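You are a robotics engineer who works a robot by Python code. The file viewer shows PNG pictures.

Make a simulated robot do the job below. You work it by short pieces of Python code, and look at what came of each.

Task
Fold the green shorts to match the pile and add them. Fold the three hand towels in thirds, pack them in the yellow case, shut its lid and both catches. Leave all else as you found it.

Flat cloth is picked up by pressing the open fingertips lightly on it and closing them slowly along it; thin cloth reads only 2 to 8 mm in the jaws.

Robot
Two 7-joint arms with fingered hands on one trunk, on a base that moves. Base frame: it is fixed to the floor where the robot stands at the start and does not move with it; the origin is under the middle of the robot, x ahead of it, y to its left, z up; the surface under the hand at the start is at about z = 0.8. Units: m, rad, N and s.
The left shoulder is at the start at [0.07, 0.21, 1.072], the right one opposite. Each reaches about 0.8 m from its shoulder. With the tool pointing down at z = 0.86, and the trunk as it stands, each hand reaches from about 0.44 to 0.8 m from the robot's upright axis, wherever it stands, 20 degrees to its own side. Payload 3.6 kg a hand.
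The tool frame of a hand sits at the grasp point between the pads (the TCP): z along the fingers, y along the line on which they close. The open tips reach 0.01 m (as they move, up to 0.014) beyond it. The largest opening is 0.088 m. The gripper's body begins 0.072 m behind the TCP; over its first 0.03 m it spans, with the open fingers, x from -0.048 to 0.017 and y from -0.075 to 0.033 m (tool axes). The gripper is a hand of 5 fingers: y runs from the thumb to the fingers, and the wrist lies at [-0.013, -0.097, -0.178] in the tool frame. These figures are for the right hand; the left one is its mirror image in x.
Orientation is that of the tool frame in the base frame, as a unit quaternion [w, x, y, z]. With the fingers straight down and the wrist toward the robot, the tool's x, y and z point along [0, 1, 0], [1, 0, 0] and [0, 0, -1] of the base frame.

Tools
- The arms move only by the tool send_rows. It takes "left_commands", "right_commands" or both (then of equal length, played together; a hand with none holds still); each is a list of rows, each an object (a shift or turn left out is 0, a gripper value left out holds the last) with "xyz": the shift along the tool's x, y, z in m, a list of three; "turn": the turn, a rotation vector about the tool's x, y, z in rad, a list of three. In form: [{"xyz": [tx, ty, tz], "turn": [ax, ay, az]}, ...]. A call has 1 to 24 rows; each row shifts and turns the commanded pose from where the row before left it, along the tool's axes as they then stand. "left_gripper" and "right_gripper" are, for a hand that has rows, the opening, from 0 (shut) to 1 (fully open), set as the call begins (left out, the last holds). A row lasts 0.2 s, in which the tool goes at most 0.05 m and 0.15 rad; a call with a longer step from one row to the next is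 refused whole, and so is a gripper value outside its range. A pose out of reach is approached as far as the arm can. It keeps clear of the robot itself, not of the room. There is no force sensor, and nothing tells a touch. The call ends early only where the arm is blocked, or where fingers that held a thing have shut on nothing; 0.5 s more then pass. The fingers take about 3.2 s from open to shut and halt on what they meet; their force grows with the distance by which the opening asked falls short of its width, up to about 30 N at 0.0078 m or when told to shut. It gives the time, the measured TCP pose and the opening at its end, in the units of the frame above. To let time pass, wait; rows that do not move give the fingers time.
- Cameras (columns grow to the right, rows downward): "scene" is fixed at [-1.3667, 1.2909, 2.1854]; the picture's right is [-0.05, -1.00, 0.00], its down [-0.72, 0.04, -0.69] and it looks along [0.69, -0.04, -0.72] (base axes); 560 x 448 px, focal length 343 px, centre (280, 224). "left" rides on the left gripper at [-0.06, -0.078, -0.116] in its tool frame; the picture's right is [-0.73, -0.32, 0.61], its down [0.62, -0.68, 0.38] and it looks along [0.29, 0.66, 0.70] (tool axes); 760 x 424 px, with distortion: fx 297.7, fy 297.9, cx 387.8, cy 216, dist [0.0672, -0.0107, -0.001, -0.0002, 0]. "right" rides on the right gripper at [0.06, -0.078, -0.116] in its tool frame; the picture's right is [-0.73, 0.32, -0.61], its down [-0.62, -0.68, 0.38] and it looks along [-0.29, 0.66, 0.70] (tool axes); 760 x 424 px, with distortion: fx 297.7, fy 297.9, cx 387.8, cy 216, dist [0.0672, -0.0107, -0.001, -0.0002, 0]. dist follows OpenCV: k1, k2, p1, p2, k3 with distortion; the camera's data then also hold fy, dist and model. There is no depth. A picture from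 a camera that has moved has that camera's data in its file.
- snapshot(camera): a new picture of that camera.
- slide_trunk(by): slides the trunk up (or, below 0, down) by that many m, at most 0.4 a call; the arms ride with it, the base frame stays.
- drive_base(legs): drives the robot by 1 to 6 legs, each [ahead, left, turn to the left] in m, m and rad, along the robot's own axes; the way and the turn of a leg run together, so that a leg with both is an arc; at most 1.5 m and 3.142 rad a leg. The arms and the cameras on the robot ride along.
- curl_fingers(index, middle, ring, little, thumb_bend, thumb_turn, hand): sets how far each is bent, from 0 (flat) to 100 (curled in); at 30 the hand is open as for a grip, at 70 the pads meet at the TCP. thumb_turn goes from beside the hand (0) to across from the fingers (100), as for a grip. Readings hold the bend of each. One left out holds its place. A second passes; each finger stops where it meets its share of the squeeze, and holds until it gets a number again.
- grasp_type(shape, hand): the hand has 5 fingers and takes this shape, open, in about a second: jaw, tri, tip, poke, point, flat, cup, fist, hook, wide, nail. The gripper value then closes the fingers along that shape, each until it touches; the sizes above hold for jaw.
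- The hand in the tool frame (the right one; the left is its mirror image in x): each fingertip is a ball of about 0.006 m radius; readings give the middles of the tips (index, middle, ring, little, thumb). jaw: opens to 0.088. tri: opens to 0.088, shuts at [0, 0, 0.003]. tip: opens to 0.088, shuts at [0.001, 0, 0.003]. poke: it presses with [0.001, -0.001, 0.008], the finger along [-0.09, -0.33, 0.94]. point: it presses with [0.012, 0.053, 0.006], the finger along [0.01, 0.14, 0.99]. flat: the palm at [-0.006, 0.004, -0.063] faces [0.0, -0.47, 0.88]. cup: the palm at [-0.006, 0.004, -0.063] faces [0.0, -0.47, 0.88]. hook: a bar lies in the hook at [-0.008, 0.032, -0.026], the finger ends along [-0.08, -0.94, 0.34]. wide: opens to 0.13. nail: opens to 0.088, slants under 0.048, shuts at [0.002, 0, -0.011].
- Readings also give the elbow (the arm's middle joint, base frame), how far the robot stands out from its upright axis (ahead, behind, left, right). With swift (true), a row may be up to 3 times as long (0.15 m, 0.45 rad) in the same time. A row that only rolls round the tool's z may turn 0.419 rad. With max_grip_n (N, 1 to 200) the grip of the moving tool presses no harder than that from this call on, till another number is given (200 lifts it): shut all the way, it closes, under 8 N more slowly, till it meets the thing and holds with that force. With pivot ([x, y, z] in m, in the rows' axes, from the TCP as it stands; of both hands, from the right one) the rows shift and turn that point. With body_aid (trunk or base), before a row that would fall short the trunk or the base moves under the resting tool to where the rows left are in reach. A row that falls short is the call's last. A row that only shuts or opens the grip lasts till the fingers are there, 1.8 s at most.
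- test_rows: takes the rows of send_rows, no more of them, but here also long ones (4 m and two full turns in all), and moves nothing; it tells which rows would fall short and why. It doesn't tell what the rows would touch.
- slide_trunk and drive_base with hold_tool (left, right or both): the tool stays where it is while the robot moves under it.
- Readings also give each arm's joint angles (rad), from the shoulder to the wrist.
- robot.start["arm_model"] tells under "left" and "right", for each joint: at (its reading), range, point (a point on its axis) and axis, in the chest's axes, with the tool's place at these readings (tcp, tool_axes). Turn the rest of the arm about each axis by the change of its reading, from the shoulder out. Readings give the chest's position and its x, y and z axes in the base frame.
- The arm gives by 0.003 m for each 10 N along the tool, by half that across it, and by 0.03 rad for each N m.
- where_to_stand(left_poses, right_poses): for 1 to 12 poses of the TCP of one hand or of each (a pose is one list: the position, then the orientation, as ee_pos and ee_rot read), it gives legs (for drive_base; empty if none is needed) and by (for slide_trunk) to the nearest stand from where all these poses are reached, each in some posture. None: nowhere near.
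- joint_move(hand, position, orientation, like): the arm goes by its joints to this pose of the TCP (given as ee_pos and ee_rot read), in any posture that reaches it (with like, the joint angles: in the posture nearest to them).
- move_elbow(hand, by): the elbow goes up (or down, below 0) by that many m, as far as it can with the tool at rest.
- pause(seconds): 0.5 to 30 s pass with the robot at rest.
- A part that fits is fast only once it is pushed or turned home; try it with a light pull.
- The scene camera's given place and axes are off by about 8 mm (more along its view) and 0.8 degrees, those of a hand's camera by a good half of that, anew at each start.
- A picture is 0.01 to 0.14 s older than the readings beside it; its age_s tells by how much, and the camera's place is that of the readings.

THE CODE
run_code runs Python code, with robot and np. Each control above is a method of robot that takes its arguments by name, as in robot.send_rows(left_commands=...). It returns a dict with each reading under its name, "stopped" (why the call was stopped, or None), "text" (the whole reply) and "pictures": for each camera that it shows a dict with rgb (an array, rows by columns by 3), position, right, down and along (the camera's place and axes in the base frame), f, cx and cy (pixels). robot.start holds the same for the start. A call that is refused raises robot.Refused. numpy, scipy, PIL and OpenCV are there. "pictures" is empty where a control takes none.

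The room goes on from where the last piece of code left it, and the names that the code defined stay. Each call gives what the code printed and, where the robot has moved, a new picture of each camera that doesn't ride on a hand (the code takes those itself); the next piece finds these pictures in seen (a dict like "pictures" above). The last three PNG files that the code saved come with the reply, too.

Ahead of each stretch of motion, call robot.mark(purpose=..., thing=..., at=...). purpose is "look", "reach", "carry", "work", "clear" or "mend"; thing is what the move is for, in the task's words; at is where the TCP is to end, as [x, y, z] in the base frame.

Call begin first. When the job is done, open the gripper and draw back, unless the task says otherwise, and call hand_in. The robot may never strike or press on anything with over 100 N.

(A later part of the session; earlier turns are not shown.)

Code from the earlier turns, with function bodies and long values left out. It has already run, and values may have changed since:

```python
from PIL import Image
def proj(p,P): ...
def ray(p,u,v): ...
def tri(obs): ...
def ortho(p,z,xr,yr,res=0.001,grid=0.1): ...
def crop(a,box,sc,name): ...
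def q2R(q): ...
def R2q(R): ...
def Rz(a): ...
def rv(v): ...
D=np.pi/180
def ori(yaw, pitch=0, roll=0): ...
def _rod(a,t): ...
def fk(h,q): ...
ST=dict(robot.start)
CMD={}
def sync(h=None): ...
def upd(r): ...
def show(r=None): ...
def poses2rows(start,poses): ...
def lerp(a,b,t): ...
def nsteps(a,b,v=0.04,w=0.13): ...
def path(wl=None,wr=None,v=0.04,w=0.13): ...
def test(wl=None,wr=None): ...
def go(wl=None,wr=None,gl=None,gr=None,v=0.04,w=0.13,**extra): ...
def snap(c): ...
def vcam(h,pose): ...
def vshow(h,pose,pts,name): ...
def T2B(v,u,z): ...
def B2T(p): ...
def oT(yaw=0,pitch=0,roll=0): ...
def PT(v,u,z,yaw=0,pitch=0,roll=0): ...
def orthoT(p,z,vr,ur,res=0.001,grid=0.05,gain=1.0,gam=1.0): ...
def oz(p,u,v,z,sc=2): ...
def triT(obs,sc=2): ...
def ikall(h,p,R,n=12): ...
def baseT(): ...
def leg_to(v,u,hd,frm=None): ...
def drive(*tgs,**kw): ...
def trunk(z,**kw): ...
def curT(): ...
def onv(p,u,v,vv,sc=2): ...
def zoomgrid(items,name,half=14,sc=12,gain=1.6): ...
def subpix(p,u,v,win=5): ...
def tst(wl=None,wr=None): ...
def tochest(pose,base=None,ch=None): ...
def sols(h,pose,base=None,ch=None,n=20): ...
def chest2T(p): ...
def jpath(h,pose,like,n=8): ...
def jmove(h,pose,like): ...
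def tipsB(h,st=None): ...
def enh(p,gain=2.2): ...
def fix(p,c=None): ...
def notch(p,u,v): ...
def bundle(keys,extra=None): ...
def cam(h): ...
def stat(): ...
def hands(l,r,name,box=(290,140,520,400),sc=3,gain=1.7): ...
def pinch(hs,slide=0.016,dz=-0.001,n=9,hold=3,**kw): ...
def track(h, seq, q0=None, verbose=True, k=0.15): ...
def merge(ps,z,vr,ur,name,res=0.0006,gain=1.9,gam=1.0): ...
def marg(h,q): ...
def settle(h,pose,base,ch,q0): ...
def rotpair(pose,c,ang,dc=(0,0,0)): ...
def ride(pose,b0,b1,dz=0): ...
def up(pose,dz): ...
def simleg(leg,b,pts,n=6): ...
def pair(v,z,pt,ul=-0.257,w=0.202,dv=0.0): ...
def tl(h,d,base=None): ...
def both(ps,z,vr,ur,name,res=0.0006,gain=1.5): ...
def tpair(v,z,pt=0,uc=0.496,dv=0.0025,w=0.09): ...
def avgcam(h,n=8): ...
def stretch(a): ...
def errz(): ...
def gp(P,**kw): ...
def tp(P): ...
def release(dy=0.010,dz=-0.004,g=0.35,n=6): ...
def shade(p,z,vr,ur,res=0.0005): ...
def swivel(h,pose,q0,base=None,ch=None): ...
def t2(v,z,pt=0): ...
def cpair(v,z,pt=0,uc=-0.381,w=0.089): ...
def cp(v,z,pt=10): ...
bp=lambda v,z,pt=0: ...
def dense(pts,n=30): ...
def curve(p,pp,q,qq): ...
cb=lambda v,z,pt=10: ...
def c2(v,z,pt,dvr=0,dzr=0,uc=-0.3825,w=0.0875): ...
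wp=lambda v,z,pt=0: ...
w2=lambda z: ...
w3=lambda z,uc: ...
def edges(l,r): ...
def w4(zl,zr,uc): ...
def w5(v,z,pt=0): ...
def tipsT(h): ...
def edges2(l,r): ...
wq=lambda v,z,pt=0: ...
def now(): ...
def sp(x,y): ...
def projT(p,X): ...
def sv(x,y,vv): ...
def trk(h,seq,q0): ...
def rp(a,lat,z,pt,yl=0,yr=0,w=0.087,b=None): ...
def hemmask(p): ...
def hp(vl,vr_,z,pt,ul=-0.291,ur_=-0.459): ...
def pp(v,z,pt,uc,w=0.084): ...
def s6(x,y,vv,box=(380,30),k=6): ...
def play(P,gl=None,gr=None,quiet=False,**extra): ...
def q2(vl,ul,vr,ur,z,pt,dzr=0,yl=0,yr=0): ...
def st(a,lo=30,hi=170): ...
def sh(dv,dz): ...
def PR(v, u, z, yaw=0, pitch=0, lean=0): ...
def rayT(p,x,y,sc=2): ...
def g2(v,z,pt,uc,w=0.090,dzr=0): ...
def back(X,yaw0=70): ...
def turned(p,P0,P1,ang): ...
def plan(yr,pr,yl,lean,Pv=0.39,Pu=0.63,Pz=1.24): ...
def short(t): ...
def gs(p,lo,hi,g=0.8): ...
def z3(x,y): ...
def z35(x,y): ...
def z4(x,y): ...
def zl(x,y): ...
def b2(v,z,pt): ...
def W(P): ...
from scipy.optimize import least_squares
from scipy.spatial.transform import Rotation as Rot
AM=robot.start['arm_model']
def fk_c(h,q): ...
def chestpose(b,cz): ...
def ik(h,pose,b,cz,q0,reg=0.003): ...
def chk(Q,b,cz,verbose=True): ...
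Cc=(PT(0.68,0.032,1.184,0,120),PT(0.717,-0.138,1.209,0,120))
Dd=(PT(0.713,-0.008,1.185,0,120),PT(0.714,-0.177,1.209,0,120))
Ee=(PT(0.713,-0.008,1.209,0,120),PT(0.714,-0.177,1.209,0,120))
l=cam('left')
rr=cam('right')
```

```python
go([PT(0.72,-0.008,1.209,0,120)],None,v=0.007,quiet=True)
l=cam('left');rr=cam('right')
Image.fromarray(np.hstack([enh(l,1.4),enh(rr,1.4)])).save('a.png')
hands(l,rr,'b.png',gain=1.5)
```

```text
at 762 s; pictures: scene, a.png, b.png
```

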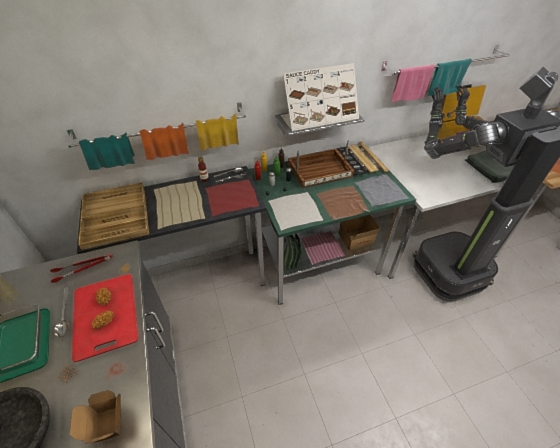

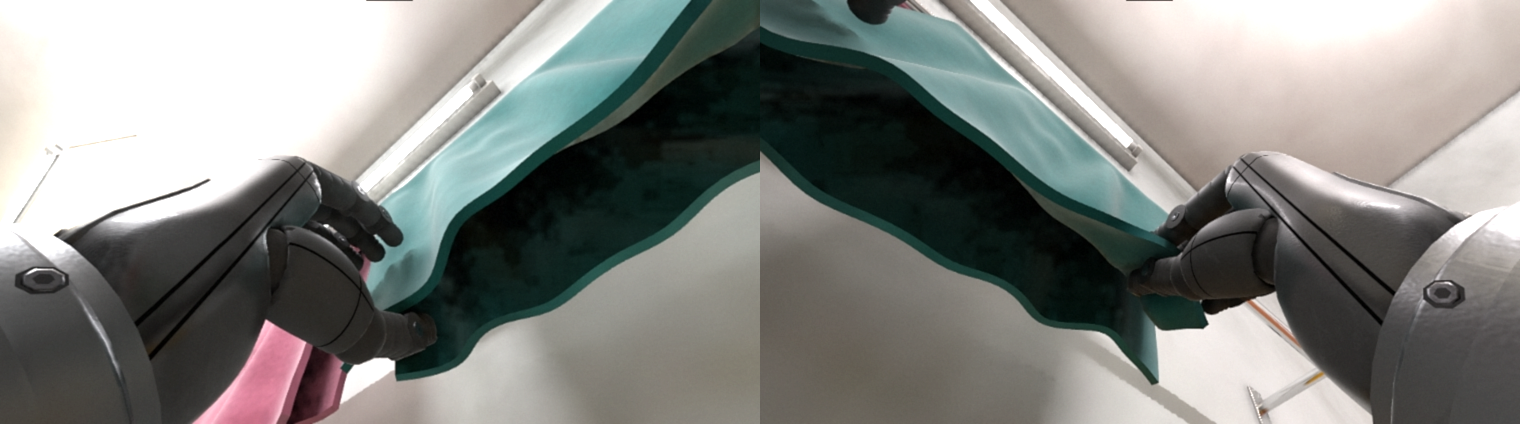

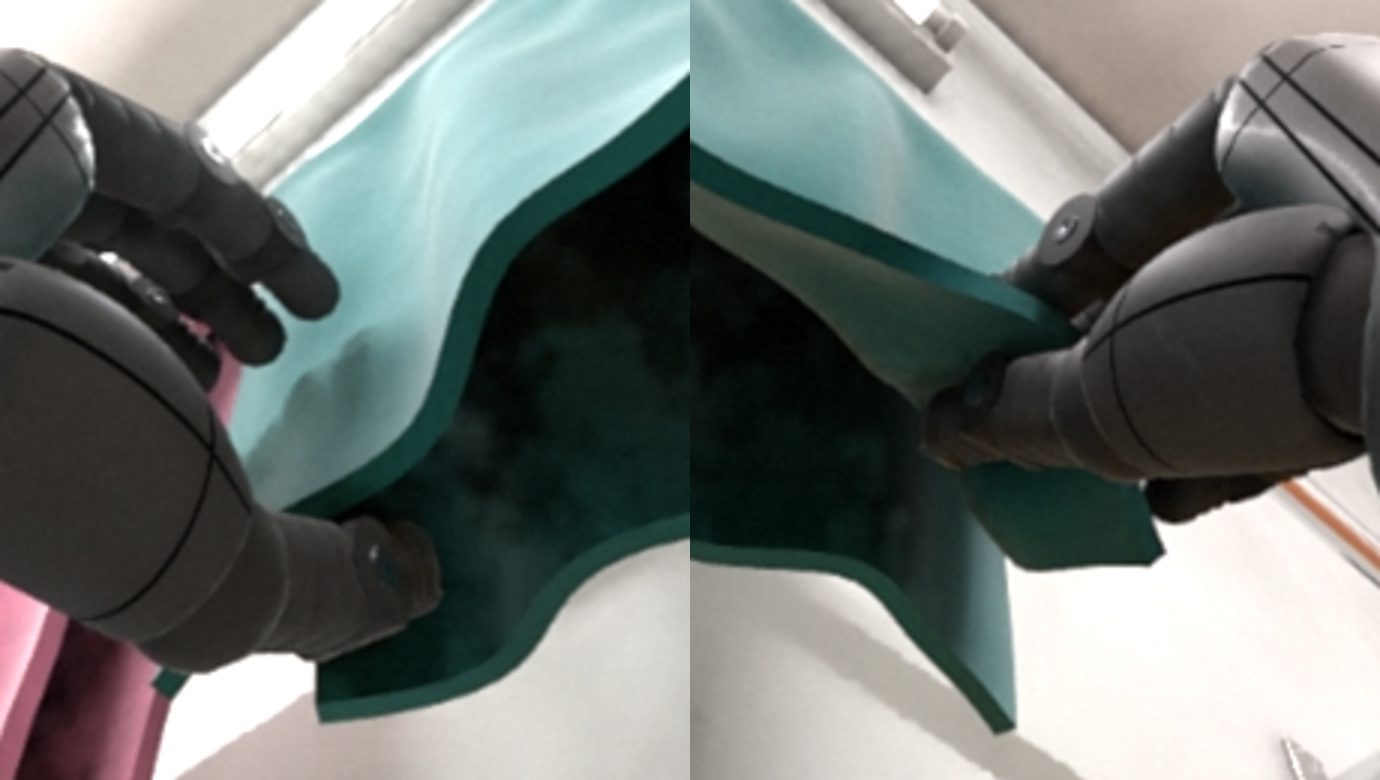

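```python
p0=CMD['left'];p1=PT(0.728,-0.008,1.209,0,120)
play({'left':[lerp(p0,p1,min(1,(k+1)/5)) for k in range(9)]},0.0,None,quiet=True,max_grip_n=14)
stat()
l=cam('left');rr=cam('right')
Image.fromarray(np.hstack([enh(l,1.4),enh(rr,1.4)])).save('a.png')
hands(l,rr,'b.png',gain=1.6)
```

```text
left [ 0.7281 -0.0087  1.2086] err [ 0.0001 -0.0007 -0.0004] rot [0.001 0.001 0.003] op 0.0 tips [[-0.0056, 0.0019, 0.0038], [0.0068, 0.0036, 0.005], [-0.0008, -0.0091, 0.0039]]
right [ 0.7146 -0.1774  1.2092] err [ 0.0006 -0.0004  0.0002] rot [0.003 0.001 0.001] op 0.0 tips [[0.0066, 0.0055, 0.0044], [-0.0098, 0.0011, 0.0045], [0.001, -0.0054, 0.0035]]
at 764 s; pictures: scene, a.png, b.png
```

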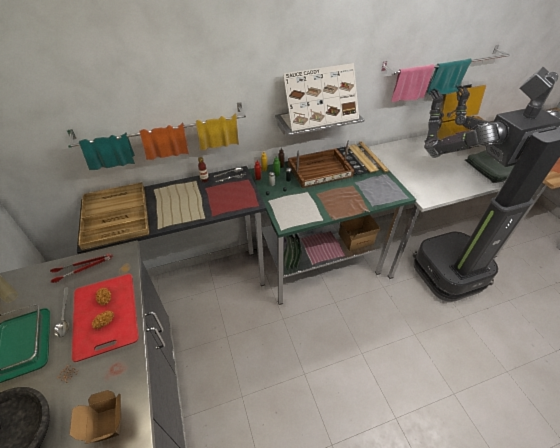

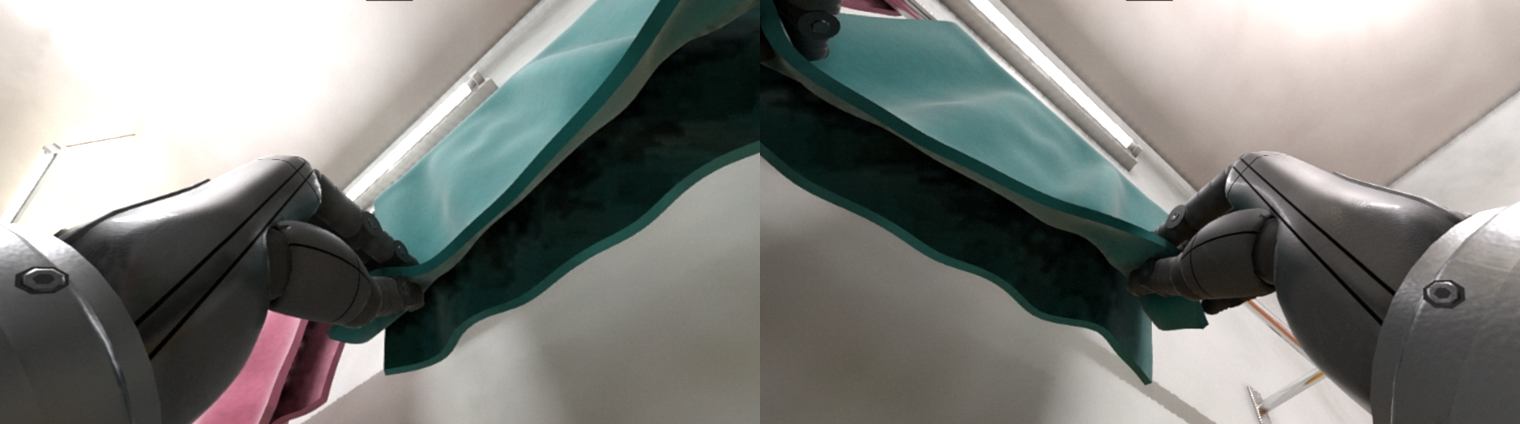

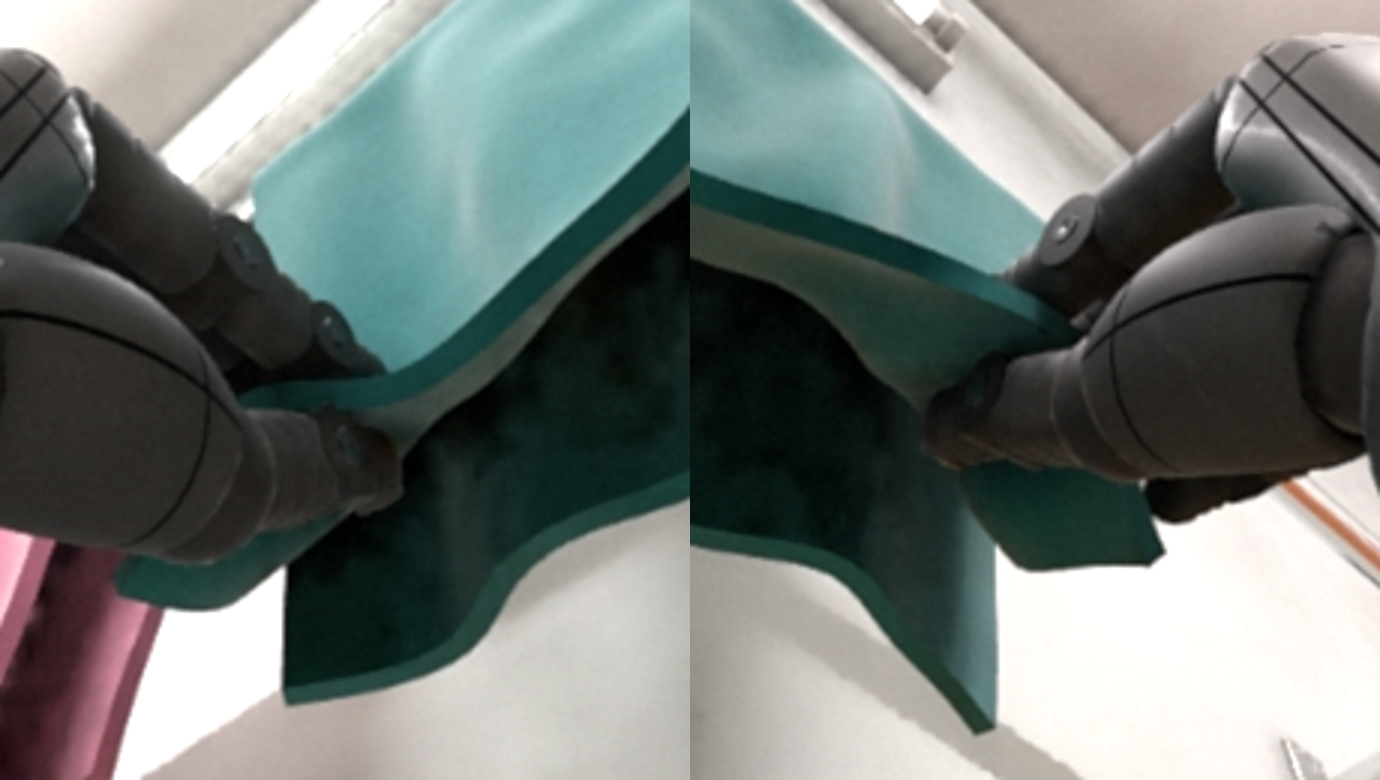

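```python
def tool_on_y(h,p,px,py,y=0.0):
    c,d=ray(p,px,py);P0,R=np.array(ST[h+'_ee_pos']),CMD[h][1]
    c=R.T@(c-P0);d=R.T@d;return np.round(c+d*(y-c[1])/d[1],4)
for px in((418,266),(440,256),(390,270)): print('L',tool_on_y('left',l,*px,y=-0.003))
for px in((393,234),(370,224),(412,247)): print('R',tool_on_y('right',rr,*px,y=-0.001))
uc=-0.0925
P=[pp(0.69,1.235,115,uc,0.085),pp(0.665,1.30,105,uc,0.085)]
print(short(tp(P)))
robot.mark(purpose='carry',thing='teal hand towel, off the rail to the table',at=[float(x) for x in pp(0.61,1.152,46,-0.04)[0][0]])
r=gp(P,v=0.018)
stat()
l=cam('left');rr=cam('right')
Image.fromarray(np.hstack([enh(l,1.3),enh(rr,1.3)])).save('a.png')
```

```text
L [-0.0135 -0.003  -0.0021]
L [-0.0241 -0.003   0.0026]
L [-0.0048 -0.003  -0.0138]
R [ 0.0194 -0.001  -0.0272]
R [ 0.0291 -0.001  -0.0225]
R [ 0.0092 -0.001  -0.0287]
every row is in reach
left [ 0.6646 -0.0083  1.2996] err [-0.0004 -0.0008 -0.0004] rot [-0.003 -0.001  0.003] op 0.0 tips [[-0.0062, 0.0022, 0.0023], [0.0068, 0.0036, 0.005], [-0.0005, -0.0112, 0.004]]
right [ 0.6646 -0.1781  1.3   ] err [-0.0004 -0.0006  0.    ] rot [0.001 0.    0.001] op 0.0 tips [[0.0066, 0.0055, 0.0044], [-0.0092, 0.0007, 0.0039], [0.001, -0.0054, 0.0035]]
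at 766 s; pictures: scene, a.png
```

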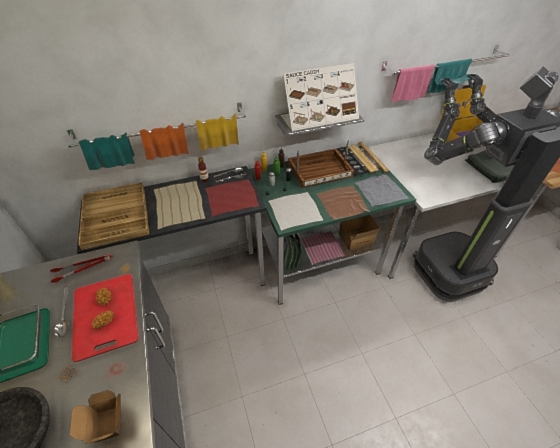

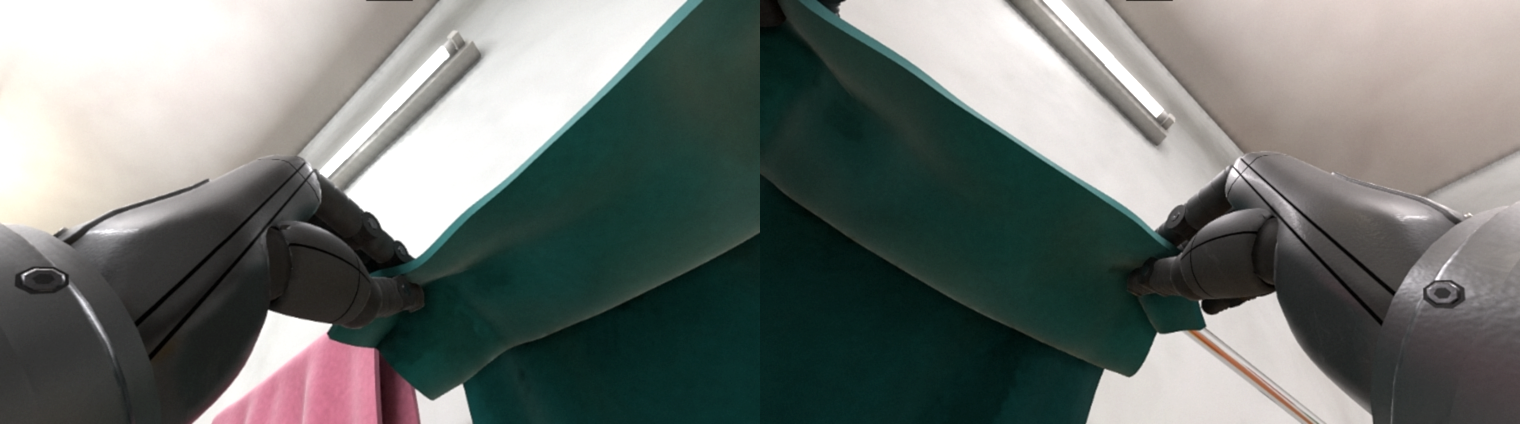

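```python
drive((-0.14,-0.095,0))
robot.pause(seconds=1.0)
stat()
l=cam('left');rr=cam('right')
Image.fromarray(np.hstack([enh(l,1.3),enh(rr,1.3)])).save('a.png')
s=snap('scene');Image.fromarray(s['rgb']).crop((380,50,540,210)).resize((960,960),Image.BICUBIC).save('b.png')
```

```text
legs [[-0.224  0.01   0.003]] now [-0.1408 -0.0964 -0.0301] None
left [0.4413 0.0035 1.2988] err [0. 0. 0.] rot [0. 0. 0.] op 0.0 tips [[-0.0062, 0.0022, 0.0023], [0.0068, 0.0036, 0.005], [-0.0005, -0.0112, 0.004]]
right [ 0.4419 -0.1663  1.2993] err [0. 0. 0.] rot [0. 0. 0.] op 0.0 tips [[0.0066, 0.0055, 0.0044], [-0.0092, 0.0007, 0.0039], [0.001, -0.0054, 0.0035]]
at 772 s; pictures: scene, a.png, b.png
```

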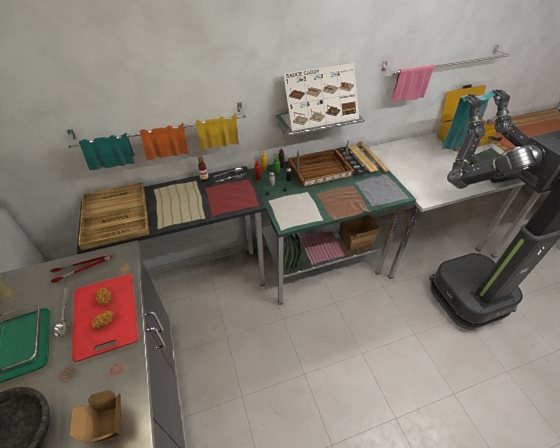

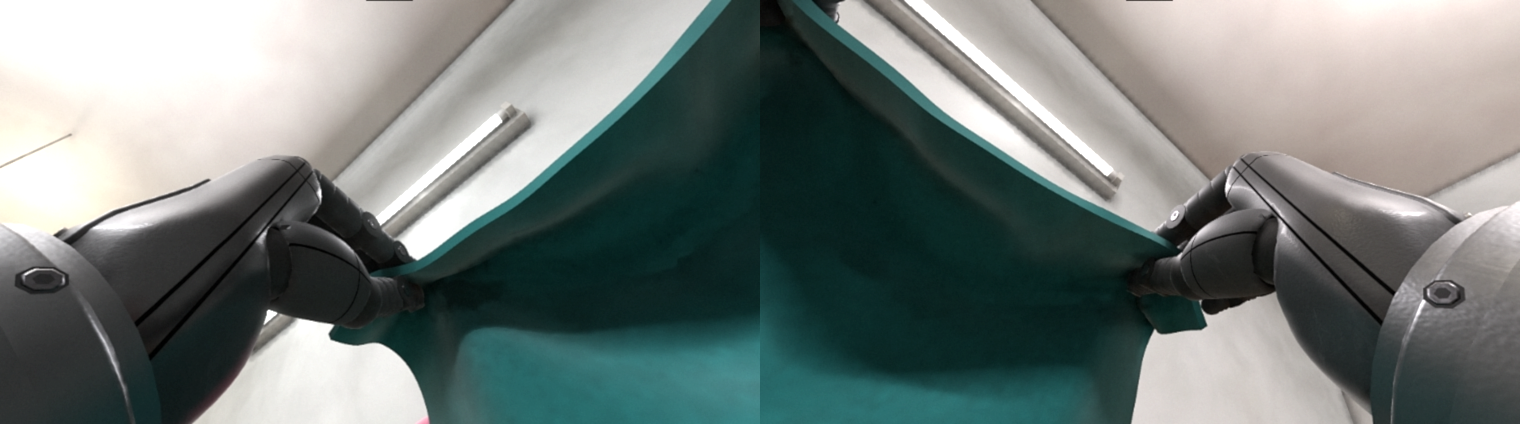

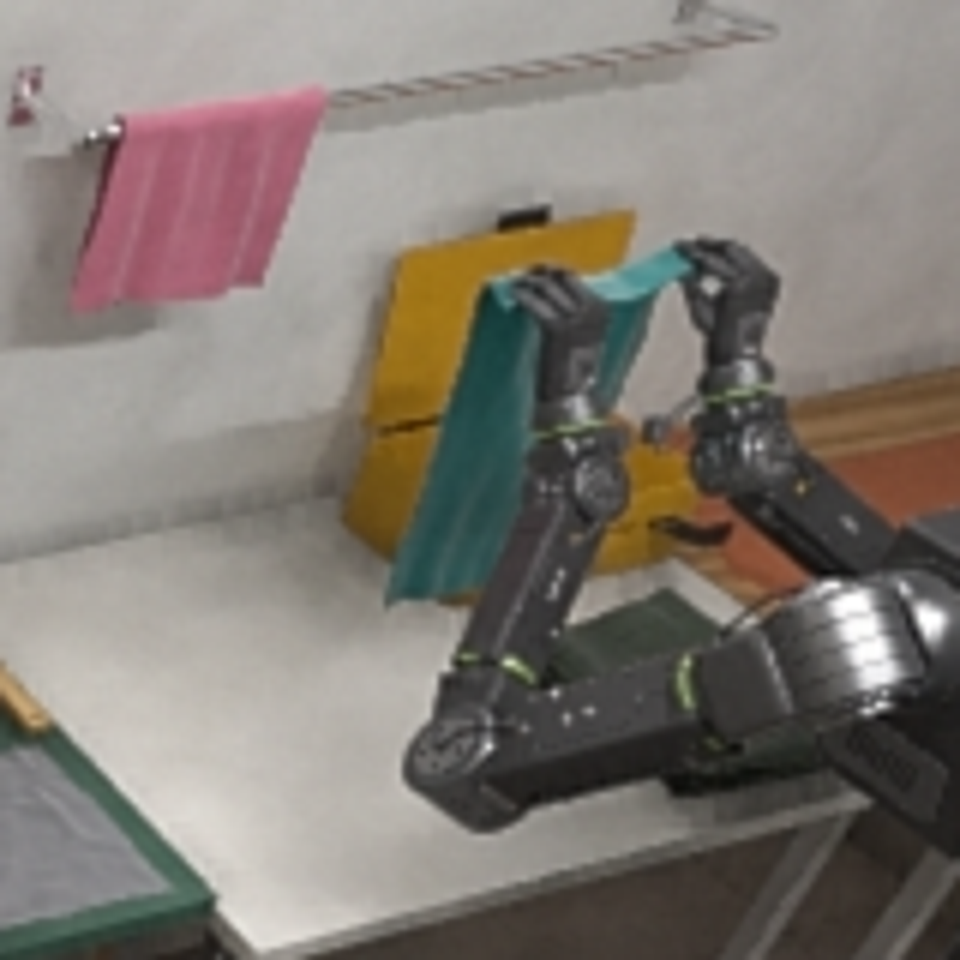

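```python
def po(v,z,pt,uc,ang=0,d=0.0,w=0.085):
    dv,dz=d*np.sin(ang*D),d*np.cos(ang*D)
    return PT(v+dv,uc+w,z+dz,0,pt),PT(v-dv,uc-w,z-dz,0,pt)
dd=0.008;sv=-0.03;uc=-0.045
LAY1=[po(0.52+sv,1.285,92,-0.075,0,dd*0.6),po(0.605+sv,1.225,62,-0.055,0,dd),po(0.64+sv,1.172,50,uc,0,dd),po(0.61+sv,1.154,46,uc,0,dd),po(0.49+sv,1.042,29,uc,0,dd),po(0.37+sv,0.93,14,uc,0,dd)]
FOLD=[po(0.41+sv,0.924,8,uc,5,dd),po(0.47+sv,0.895,-2,uc,40,dd),po(0.508+sv,0.853,-10,uc,70,dd),po(0.521+sv,0.824,-15,uc,90,dd)]
print(short(tp(LAY1+FOLD)))
chk(LAY1+FOLD,baseT(),1.237)
```

```text
every row is in reach
  left 0(e1.87,w-0.71) 0(e1.64,w-0.86) 0(e1.44,w-0.85) 0(e1.58,w-0.96) 0(e1.99,w-1.27) 0(e2.21,w-1.39) 0(e2.02,w-1.37) 0(e1.60,w-1.30) 0(e1.16,w-1.20) 0(e0.83,w-1.12)
  right 0(e1.81,w-0.78) 0(e1.53,w-0.92) 0(e1.29,w-0.90) 0(e1.44,w-1.02) 0(e1.84,w-1.37) 0(e2.04,w-1.39) 0(e1.87,w-1.39) 0(e1.49,w-1.39) 0(e1.08,w-1.31) 0(e0.76,w-1.21)
at 777 s; pictures: scene
```

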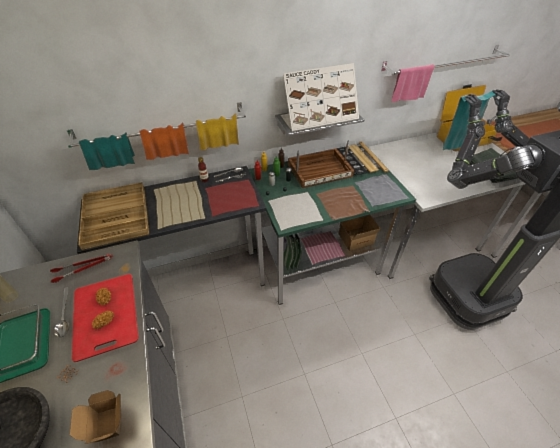

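```python
robot.mark(purpose='work',thing='teal hand towel, lay out and fold the first third',at=[float(x) for x in FOLD[-1][0][0]])
r=gp(LAY1,v=[0.02,0.022,0.018,0.014,0.025,0.025],w=0.11)
stat()
print(np.round(ST['left_joint angles'],2),np.round(ST['right_joint angles'],2))
l=cam('left');rr=cam('right')
Image.fromarray(np.hstack([enh(l,1.3),enh(rr,1.3)])).save('a.png')
both([l,rr],0.805,(0.30,0.70),(-0.23,0.14),'b.png',res=0.0006,gain=1.3)
s=snap('scene');Image.fromarray(s['rgb']).crop((390,100,510,200)).resize((960,800),Image.BICUBIC).save('c.png')
```

```text
left [0.3396 0.0402 0.9379] err [-0.0004  0.0002 -0.0001] rot [-0.002  0.001 -0.001] op 0.0 tips [[-0.0062, 0.0022, 0.0023], [0.0081, 0.0033, 0.0051], [-0.0005, -0.0112, 0.004]]
right [ 0.3384 -0.129   0.9225] err [-0.0016  0.001   0.0005] rot [ 0.002  0.003 -0.002] op 0.0 tips [[0.0066, 0.0055, 0.0044], [-0.0092, 0.0007, 0.0039], [0.001, -0.0054, 0.0035]]
[ 0.58  0.78 -1.03  2.24  0.08 -1.41  1.18] [ 0.13  0.04 -0.62  2.08 -0.39 -1.41  0.56]
at 784 s; pictures: scene, a.png, b.png, c.png
```

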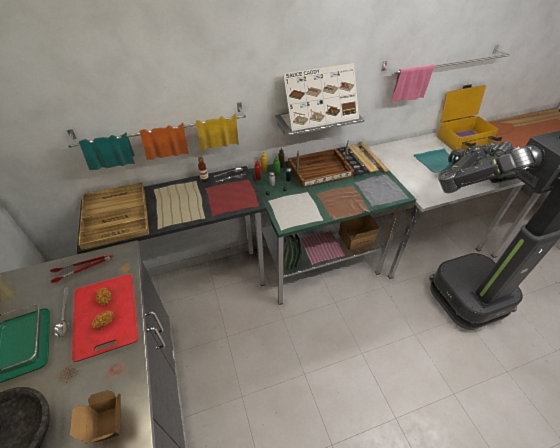

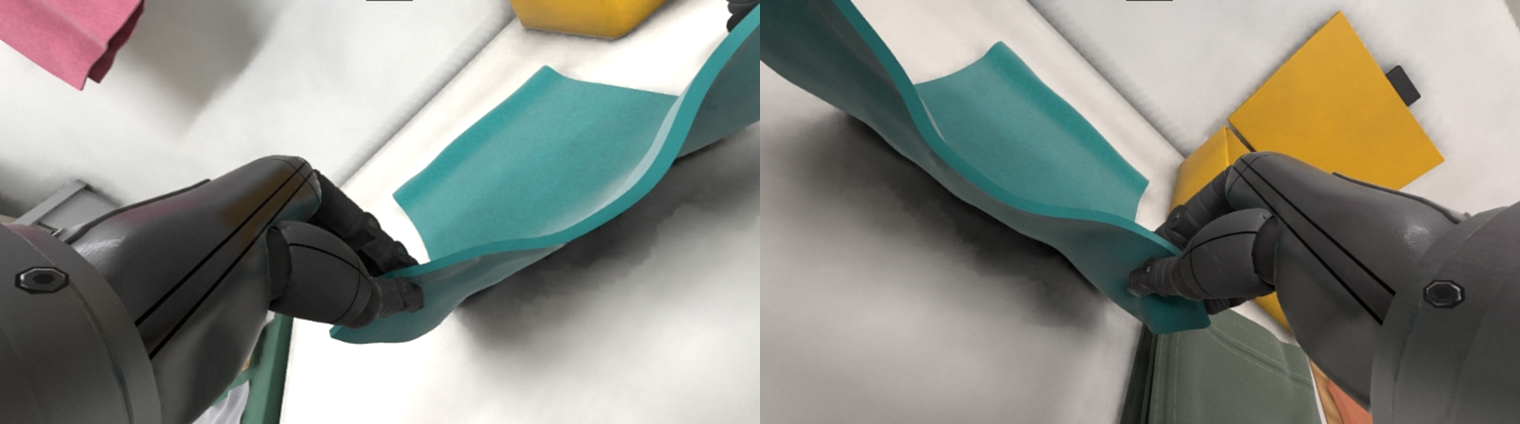

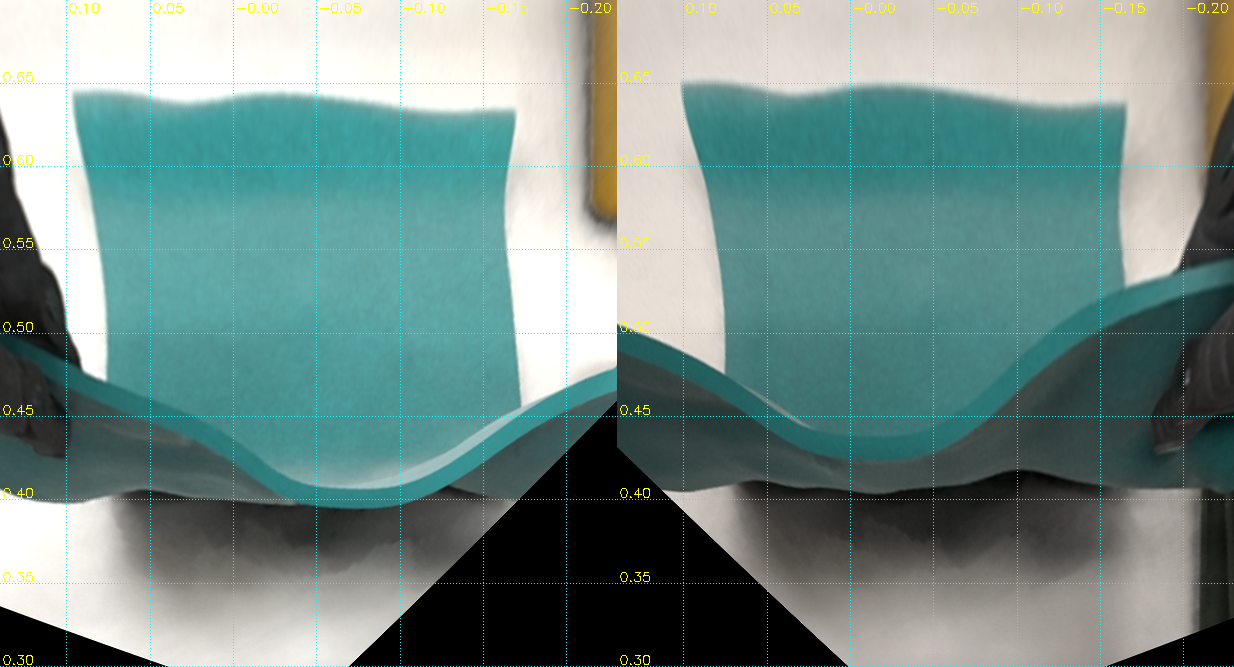

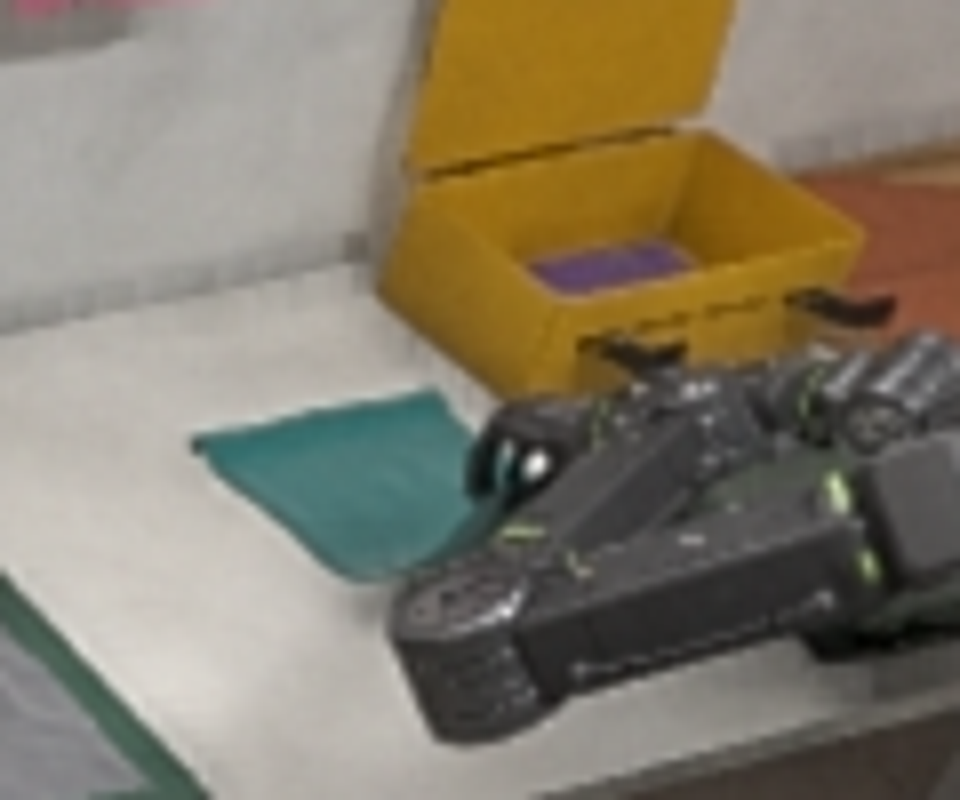

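```python
print(short(tp(FOLD)))
r=gp(FOLD,v=[0.018,0.018,0.015,0.011])
stat()
print(np.round(ST['left_joint angles'],2),np.round(ST['right_joint angles'],2))
l=cam('left');rr=cam('right')
Image.fromarray(np.hstack([enh(l,1.3),enh(rr,1.3)])).save('a.png')
both([l,rr],0.81,(0.30,0.70),(-0.23,0.14),'b.png',res=0.0006,gain=1.3)
```

```text
right hand would fall short: row 2, 3, 4 (row 2: the arm would meet the robot's body; short by 0.057 m and 0.157 rad; another posture of the arm reaches the last pose; )
STOP None [('right hand out of reach, approached as far as the arm can', "row 4 (row 4: the arm would meet the robot's body; short by 0.011 m and 0.035 rad)")]
left [0.3957 0.0401 0.9246] err [0. 0. 0.] rot [0. 0. 0.] op 0.0 tips [[-0.0067, 0.0011, 0.0034], [0.0081, 0.0033, 0.0051], [-0.0005, -0.0112, 0.004]]
right [ 0.3827 -0.1295  0.9145] err [0. 0. 0.] rot [0. 0. 0.] op 0.0 tips [[0.0066, 0.0055, 0.0044], [-0.0092, 0.0007, 0.0039], [0.001, -0.0054, 0.0035]]
[ 0.71  0.68 -0.99  1.96  0.33 -1.36  1.04] [ 0.22 -0.15 -0.42  1.88 -0.34 -1.42  0.35]
at 786 s; pictures: scene, a.png, b.png
```

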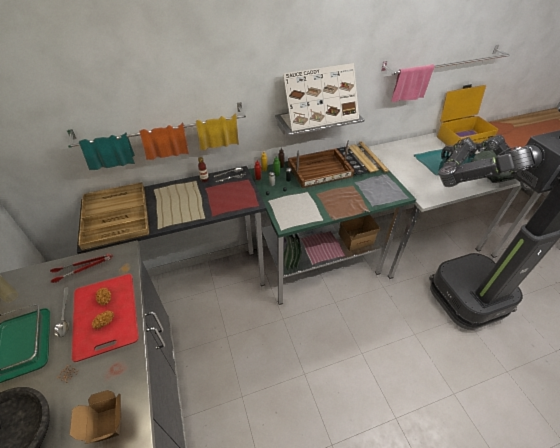

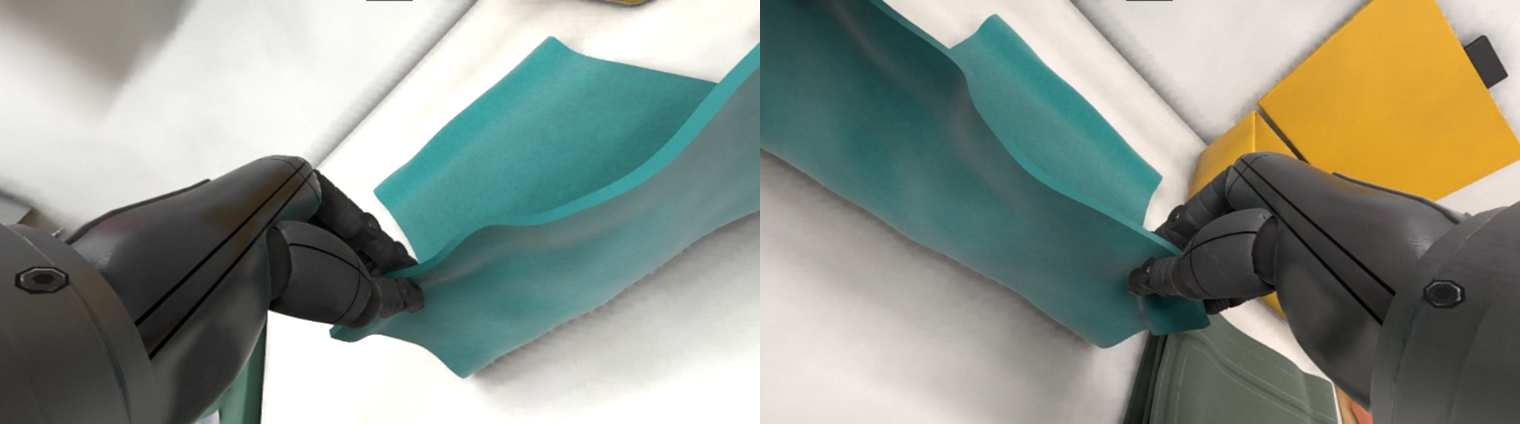

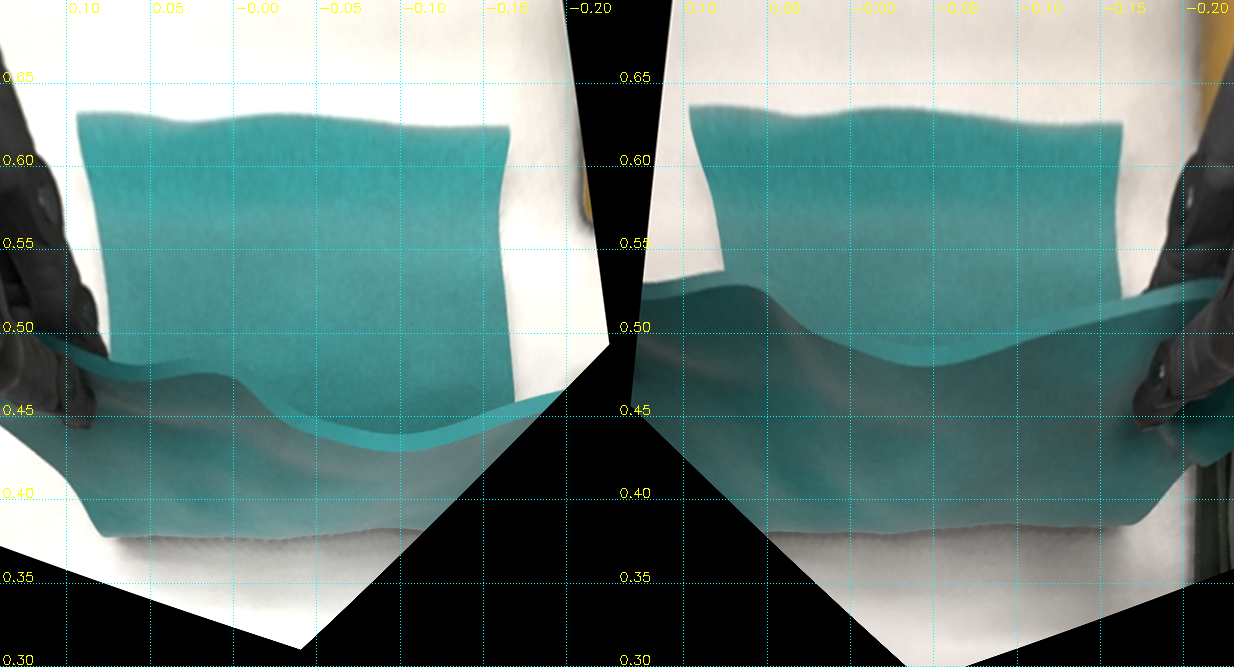

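```python
print(np.round(B2T(np.array(ST['right_elbow'])),3),np.round(B2T(np.array(ST['left_elbow'])),3))
# self-motion of the right arm at this pose
def elbow_of(h,q,b,cz):
    m=AM[h];R=np.eye(3);t=np.zeros(3)
    for i in range(3):
        a=np.array(m['axis'][i]);a=a/np.linalg.norm(a);p=np.array(m['point'][i])
        Ri=Rot.from_rotvec(a*(q[i]-m['at'][i])).as_matrix();t=t+R@(p-Ri@p);R=R@Ri
    cp,cR=chestpose(b,cz);return B2T(cp+cR@(R@np.array(m['point'][3])+t))
def selfmotion(h,pose,b,cz,q0,j=2,vals=np.arange(-0.2,-2.3,-0.2)):
    cp,cR=chestpose(b,cz);pt=cR.T@(pose[0]-cp);Rt=cR.T@pose[1];q=np.array(q0,float)
    for val in vals:
        def f(x):
            p,R=fk_c(h,x);return np.r_[p-pt,0.2*Rot.from_matrix(R@Rt.T).as_rotvec(),x[j]-val]
        q=least_squares(f,q).x;print(np.round(q,2),np.round(elbow_of(h,q,b,cz),3))
selfmotion('right',CMD['right'],baseT(),1.237,ST['right_joint angles'])
```

```text
[ 0.024 -0.251  0.949] [0.11  0.288 1.056]
[ 0.14 -0.44 -0.2   1.84 -0.49 -1.28  0.06] [-0.005 -0.173  0.969]
[ 0.23 -0.17 -0.4   1.84 -0.35 -1.4   0.33] [ 0.022 -0.245  0.951]
[ 0.35  0.05 -0.6   1.84 -0.19 -1.47  0.59] [ 0.056 -0.308  0.957]
[ 0.5   0.22 -0.8   1.84 -0.04 -1.5   0.82] [ 0.09  -0.355  0.98 ]
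[ 0.65  0.34 -1.    1.84  0.09 -1.49  1.03] [ 0.121 -0.388  1.011]
[ 0.82  0.42 -1.2   1.84  0.2  -1.47  1.2 ] [ 0.147 -0.409  1.046]
[ 0.99  0.46 -1.4   1.84  0.3  -1.43  1.37] [ 0.17  -0.419  1.083]
[ 1.16  0.47 -1.6   1.84  0.38 -1.38  1.52] [ 0.189 -0.422  1.121]
[ 1.33  0.45 -1.8   1.84  0.46 -1.31  1.67] [ 0.205 -0.417  1.161]
[ 1.49  0.4  -2.    1.84  0.54 -1.23  1.82] [ 0.218 -0.404  1.203]
[ 1.66  0.31 -2.2   1.84  0.6  -1.13  1.99] [ 0.227 -0.38   1.246]
at 786 s; pictures: none, as the robot has not moved
```

```python
for pts in((10,-2,-12),(8,-5,-15),(14,4,-8)):
    F2=[po(0.47+sv,0.895,pts[0],uc,40,dd),po(0.508+sv,0.853,pts[1],uc,70,dd),po(0.521+sv,0.824,pts[2],uc,90,dd)]
    print(pts,short(tp(F2)))
F2=[po(0.47+sv,0.895,10,uc,40,dd),po(0.508+sv,0.853,-2,uc,70,dd),po(0.521+sv,0.824,-12,uc,90,dd)]
for w in F2:
    print('--');selfmotion('right',w[1],baseT(),1.237,ST['right_joint angles'],vals=[-0.4,-0.8,-1.2,-1.6])
```

```text
(10, -2, -12) every row is in reach
(8, -5, -15) every row is in reach
(14, 4, -8) every row is in reach
--
[ 0.34 -0.13 -0.4   1.61 -0.31 -1.22  0.42] [ 0.054 -0.258  0.96 ]
[ 0.55  0.19 -0.8   1.61 -0.06 -1.29  0.83] [ 0.106 -0.345  0.988]
[ 0.83  0.36 -1.2   1.61  0.15 -1.28  1.18] [ 0.154 -0.391  1.045]
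[ 1.13  0.41 -1.6   1.61  0.32 -1.21  1.48] [ 0.192 -0.403  1.111]
--
[ 0.57 -0.12 -0.4   1.22 -0.13 -1.23  0.44] [ 0.114 -0.26   0.997]
[ 0.72  0.1  -0.8   1.22  0.16 -1.23  0.74] [ 0.146 -0.318  1.02 ]
[ 0.93  0.23 -1.2   1.22  0.42 -1.16  1.  ] [ 0.178 -0.352  1.063]
[ 1.16  0.27 -1.6   1.22  0.64 -1.03  1.24] [ 0.205 -0.362  1.115]
--
[ 0.76 -0.15 -0.4   0.85 -0.01 -1.21  0.43] [ 0.154 -0.252  1.036]
[ 0.86  0.   -0.8   0.85  0.32 -1.18  0.63] [ 0.173 -0.287  1.052]
[ 1.    0.09 -1.2   0.85  0.64 -1.09  0.8 ] [ 0.193 -0.309  1.08 ]
[ 1.17  0.12 -1.6   0.85  0.94 -0.97  0.95] [ 0.21  -0.316  1.116]
at 786 s; pictures: scene
```

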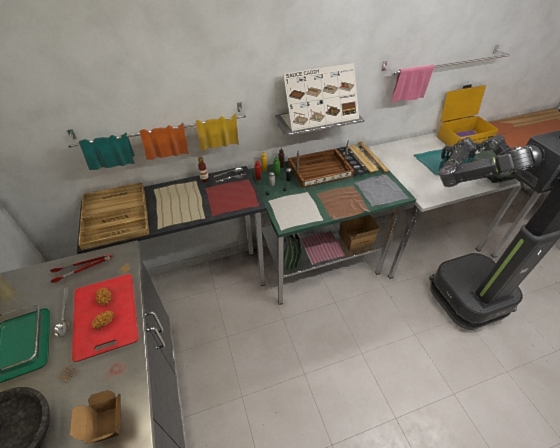

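```python
F2=[po(0.47+sv,0.895,8,uc,40,dd),po(0.508+sv,0.853,-5,uc,70,dd),po(0.521+sv,0.824,-15,uc,90,dd)]
gp(F2[:1],v=0.016)
r=upd(robot.move_elbow(hand='right',by=0.16))
print(np.round(ST['right_joint angles'],2),np.round(B2T(np.array(ST['right_elbow'])),3));stat()
t=short(tp(F2[1:]));print(t)
if t.startswith('every row'):
    gp(F2[1:],v=[0.015,0.011])
stat()
print(np.round(ST['left_joint angles'],2),np.round(ST['right_joint angles'],2))
l=cam('left');rr=cam('right')
Image.fromarray(np.hstack([enh(l,1.3),enh(rr,1.3)])).save('a.png')
both([l,rr],0.81,(0.30,0.70),(-0.23,0.14),'b.png',res=0.0006,gain=1.3)
```

```text
[ 1.19  0.42 -1.66  1.64  0.38 -1.21  1.52] [ 0.203 -0.406  1.126]
left [0.4456 0.0402 0.9015] err [0.0005 0.0002 0.0004] rot [-0.002  0.005  0.001] op 0.0 tips [[-0.0053, 0.0023, 0.0031], [0.0081, 0.0033, 0.0051], [-0.0009, -0.0105, 0.004]]
right [ 0.4349 -0.1305  0.8889] err [ 0.0001 -0.0005  0.    ] rot [-0.002 -0.001  0.   ] op 0.0 tips [[0.0066, 0.0055, 0.0044], [-0.0092, 0.0007, 0.0039], [0.001, -0.0054, 0.0035]]
every row is in reach
left [0.4995 0.0402 0.8243] err [0.0005 0.0002 0.0003] rot [-0.008  0.006  0.004] op 0.0 tips [[-0.006, 0.0019, 0.0033], [0.0081, 0.0033, 0.0051], [-0.0009, -0.0105, 0.004]]
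right [ 0.4831 -0.1304  0.8238] err [ 0.0001 -0.0004 -0.0002] rot [-0.002 -0.003  0.005] op 0.0 tips [[0.0066, 0.0055, 0.0044], [-0.0092, 0.0007, 0.0039], [0.001, -0.0054, 0.0035]]
[ 0.94  0.28 -1.01  0.93  0.67 -1.13  0.57] [ 1.16  0.13 -1.56  0.87  0.96 -1.02  0.92]
at 792 s; pictures: scene, a.png, b.png
```

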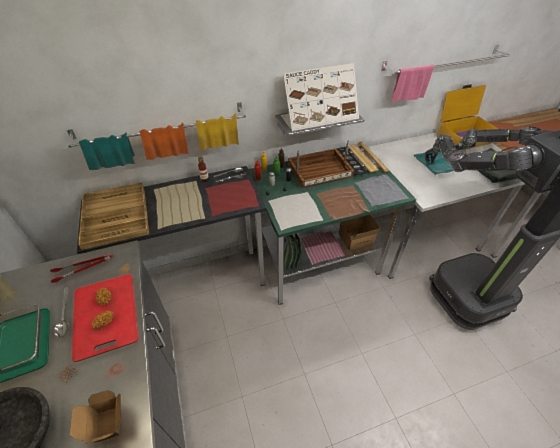

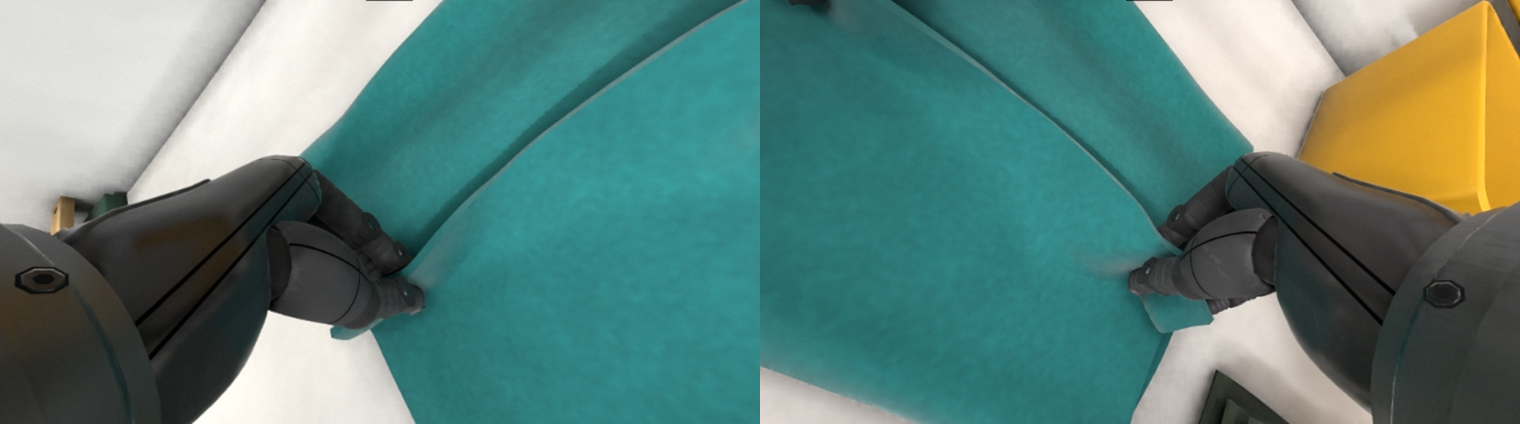

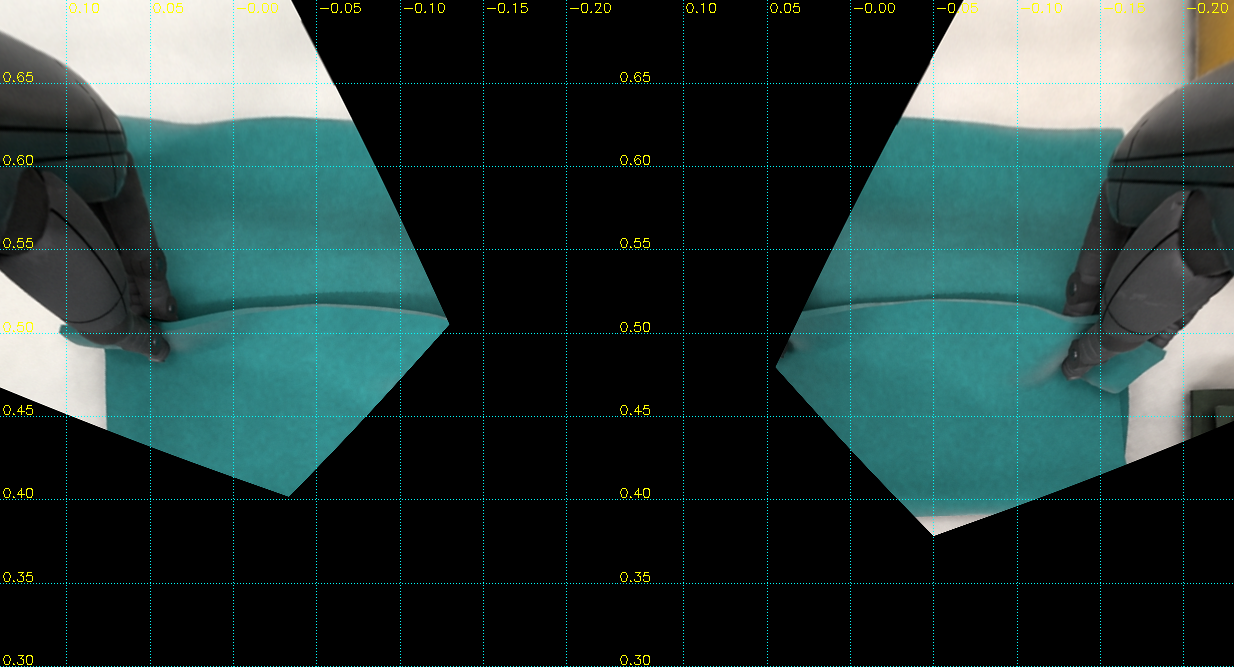

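```python
robot.mark(purpose='clear',thing='teal hand towel, let go of its hem',at=[float(x) for x in pp(0.41,0.90,4,uc)[0][0]])
R1=[po(0.521+sv+0.008,0.825,-15,uc,90,dd)]
R2=[po(0.505+sv+0.015,0.86,-9,uc,90,dd),pp(0.405,0.93,4,uc)]
t=short(tp(R1+R2));print(t)
if t.startswith('every row'):
    gp(R1,v=0.0012,gl=0.45,gr=0.45)
    l0=cam('left');r0=cam('right')
    gp(R2,v=[0.015,0.03])
    stat();print(np.round(ST['left_joint angles'],2),np.round(ST['right_joint angles'],2))
    l=avgcam('left',2);rr=avgcam('right',2)
    Image.fromarray(np.vstack([np.hstack([enh(l0,1.3),enh(r0,1.3)]),np.hstack([enh(l,1.3),enh(rr,1.3)])])).save('a.png')
    both([l,rr],0.809,(0.32,0.70),(-0.23,0.14),'b.png',res=0.0006,gain=1.3)
```

```text
every row is in reach
left [0.4055 0.0396 0.9298] err [ 0.0005  0.0006 -0.0002] rot [-0.003  0.007 -0.   ] op 0.04 tips [[-0.0049, 0.0266, 0.0023], [0.0085, 0.0253, 0.0032], [0.0003, -0.0258, 0.0023]]
right [ 0.4051 -0.1291  0.9293] err [ 0.0001 -0.0001 -0.0007] rot [0.001 0.005 0.005] op 0.039 tips [[0.0049, 0.0265, 0.0036], [-0.0087, 0.0249, 0.0044], [-0.0002, -0.0272, 0.0025]]
[ 0.76  0.67 -1.01  1.92  0.38 -1.38  1.02] [ 1.31  0.46 -1.69  1.79  0.55 -1.31  1.55]
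at 796 s; pictures: scene, a.png, b.png
```

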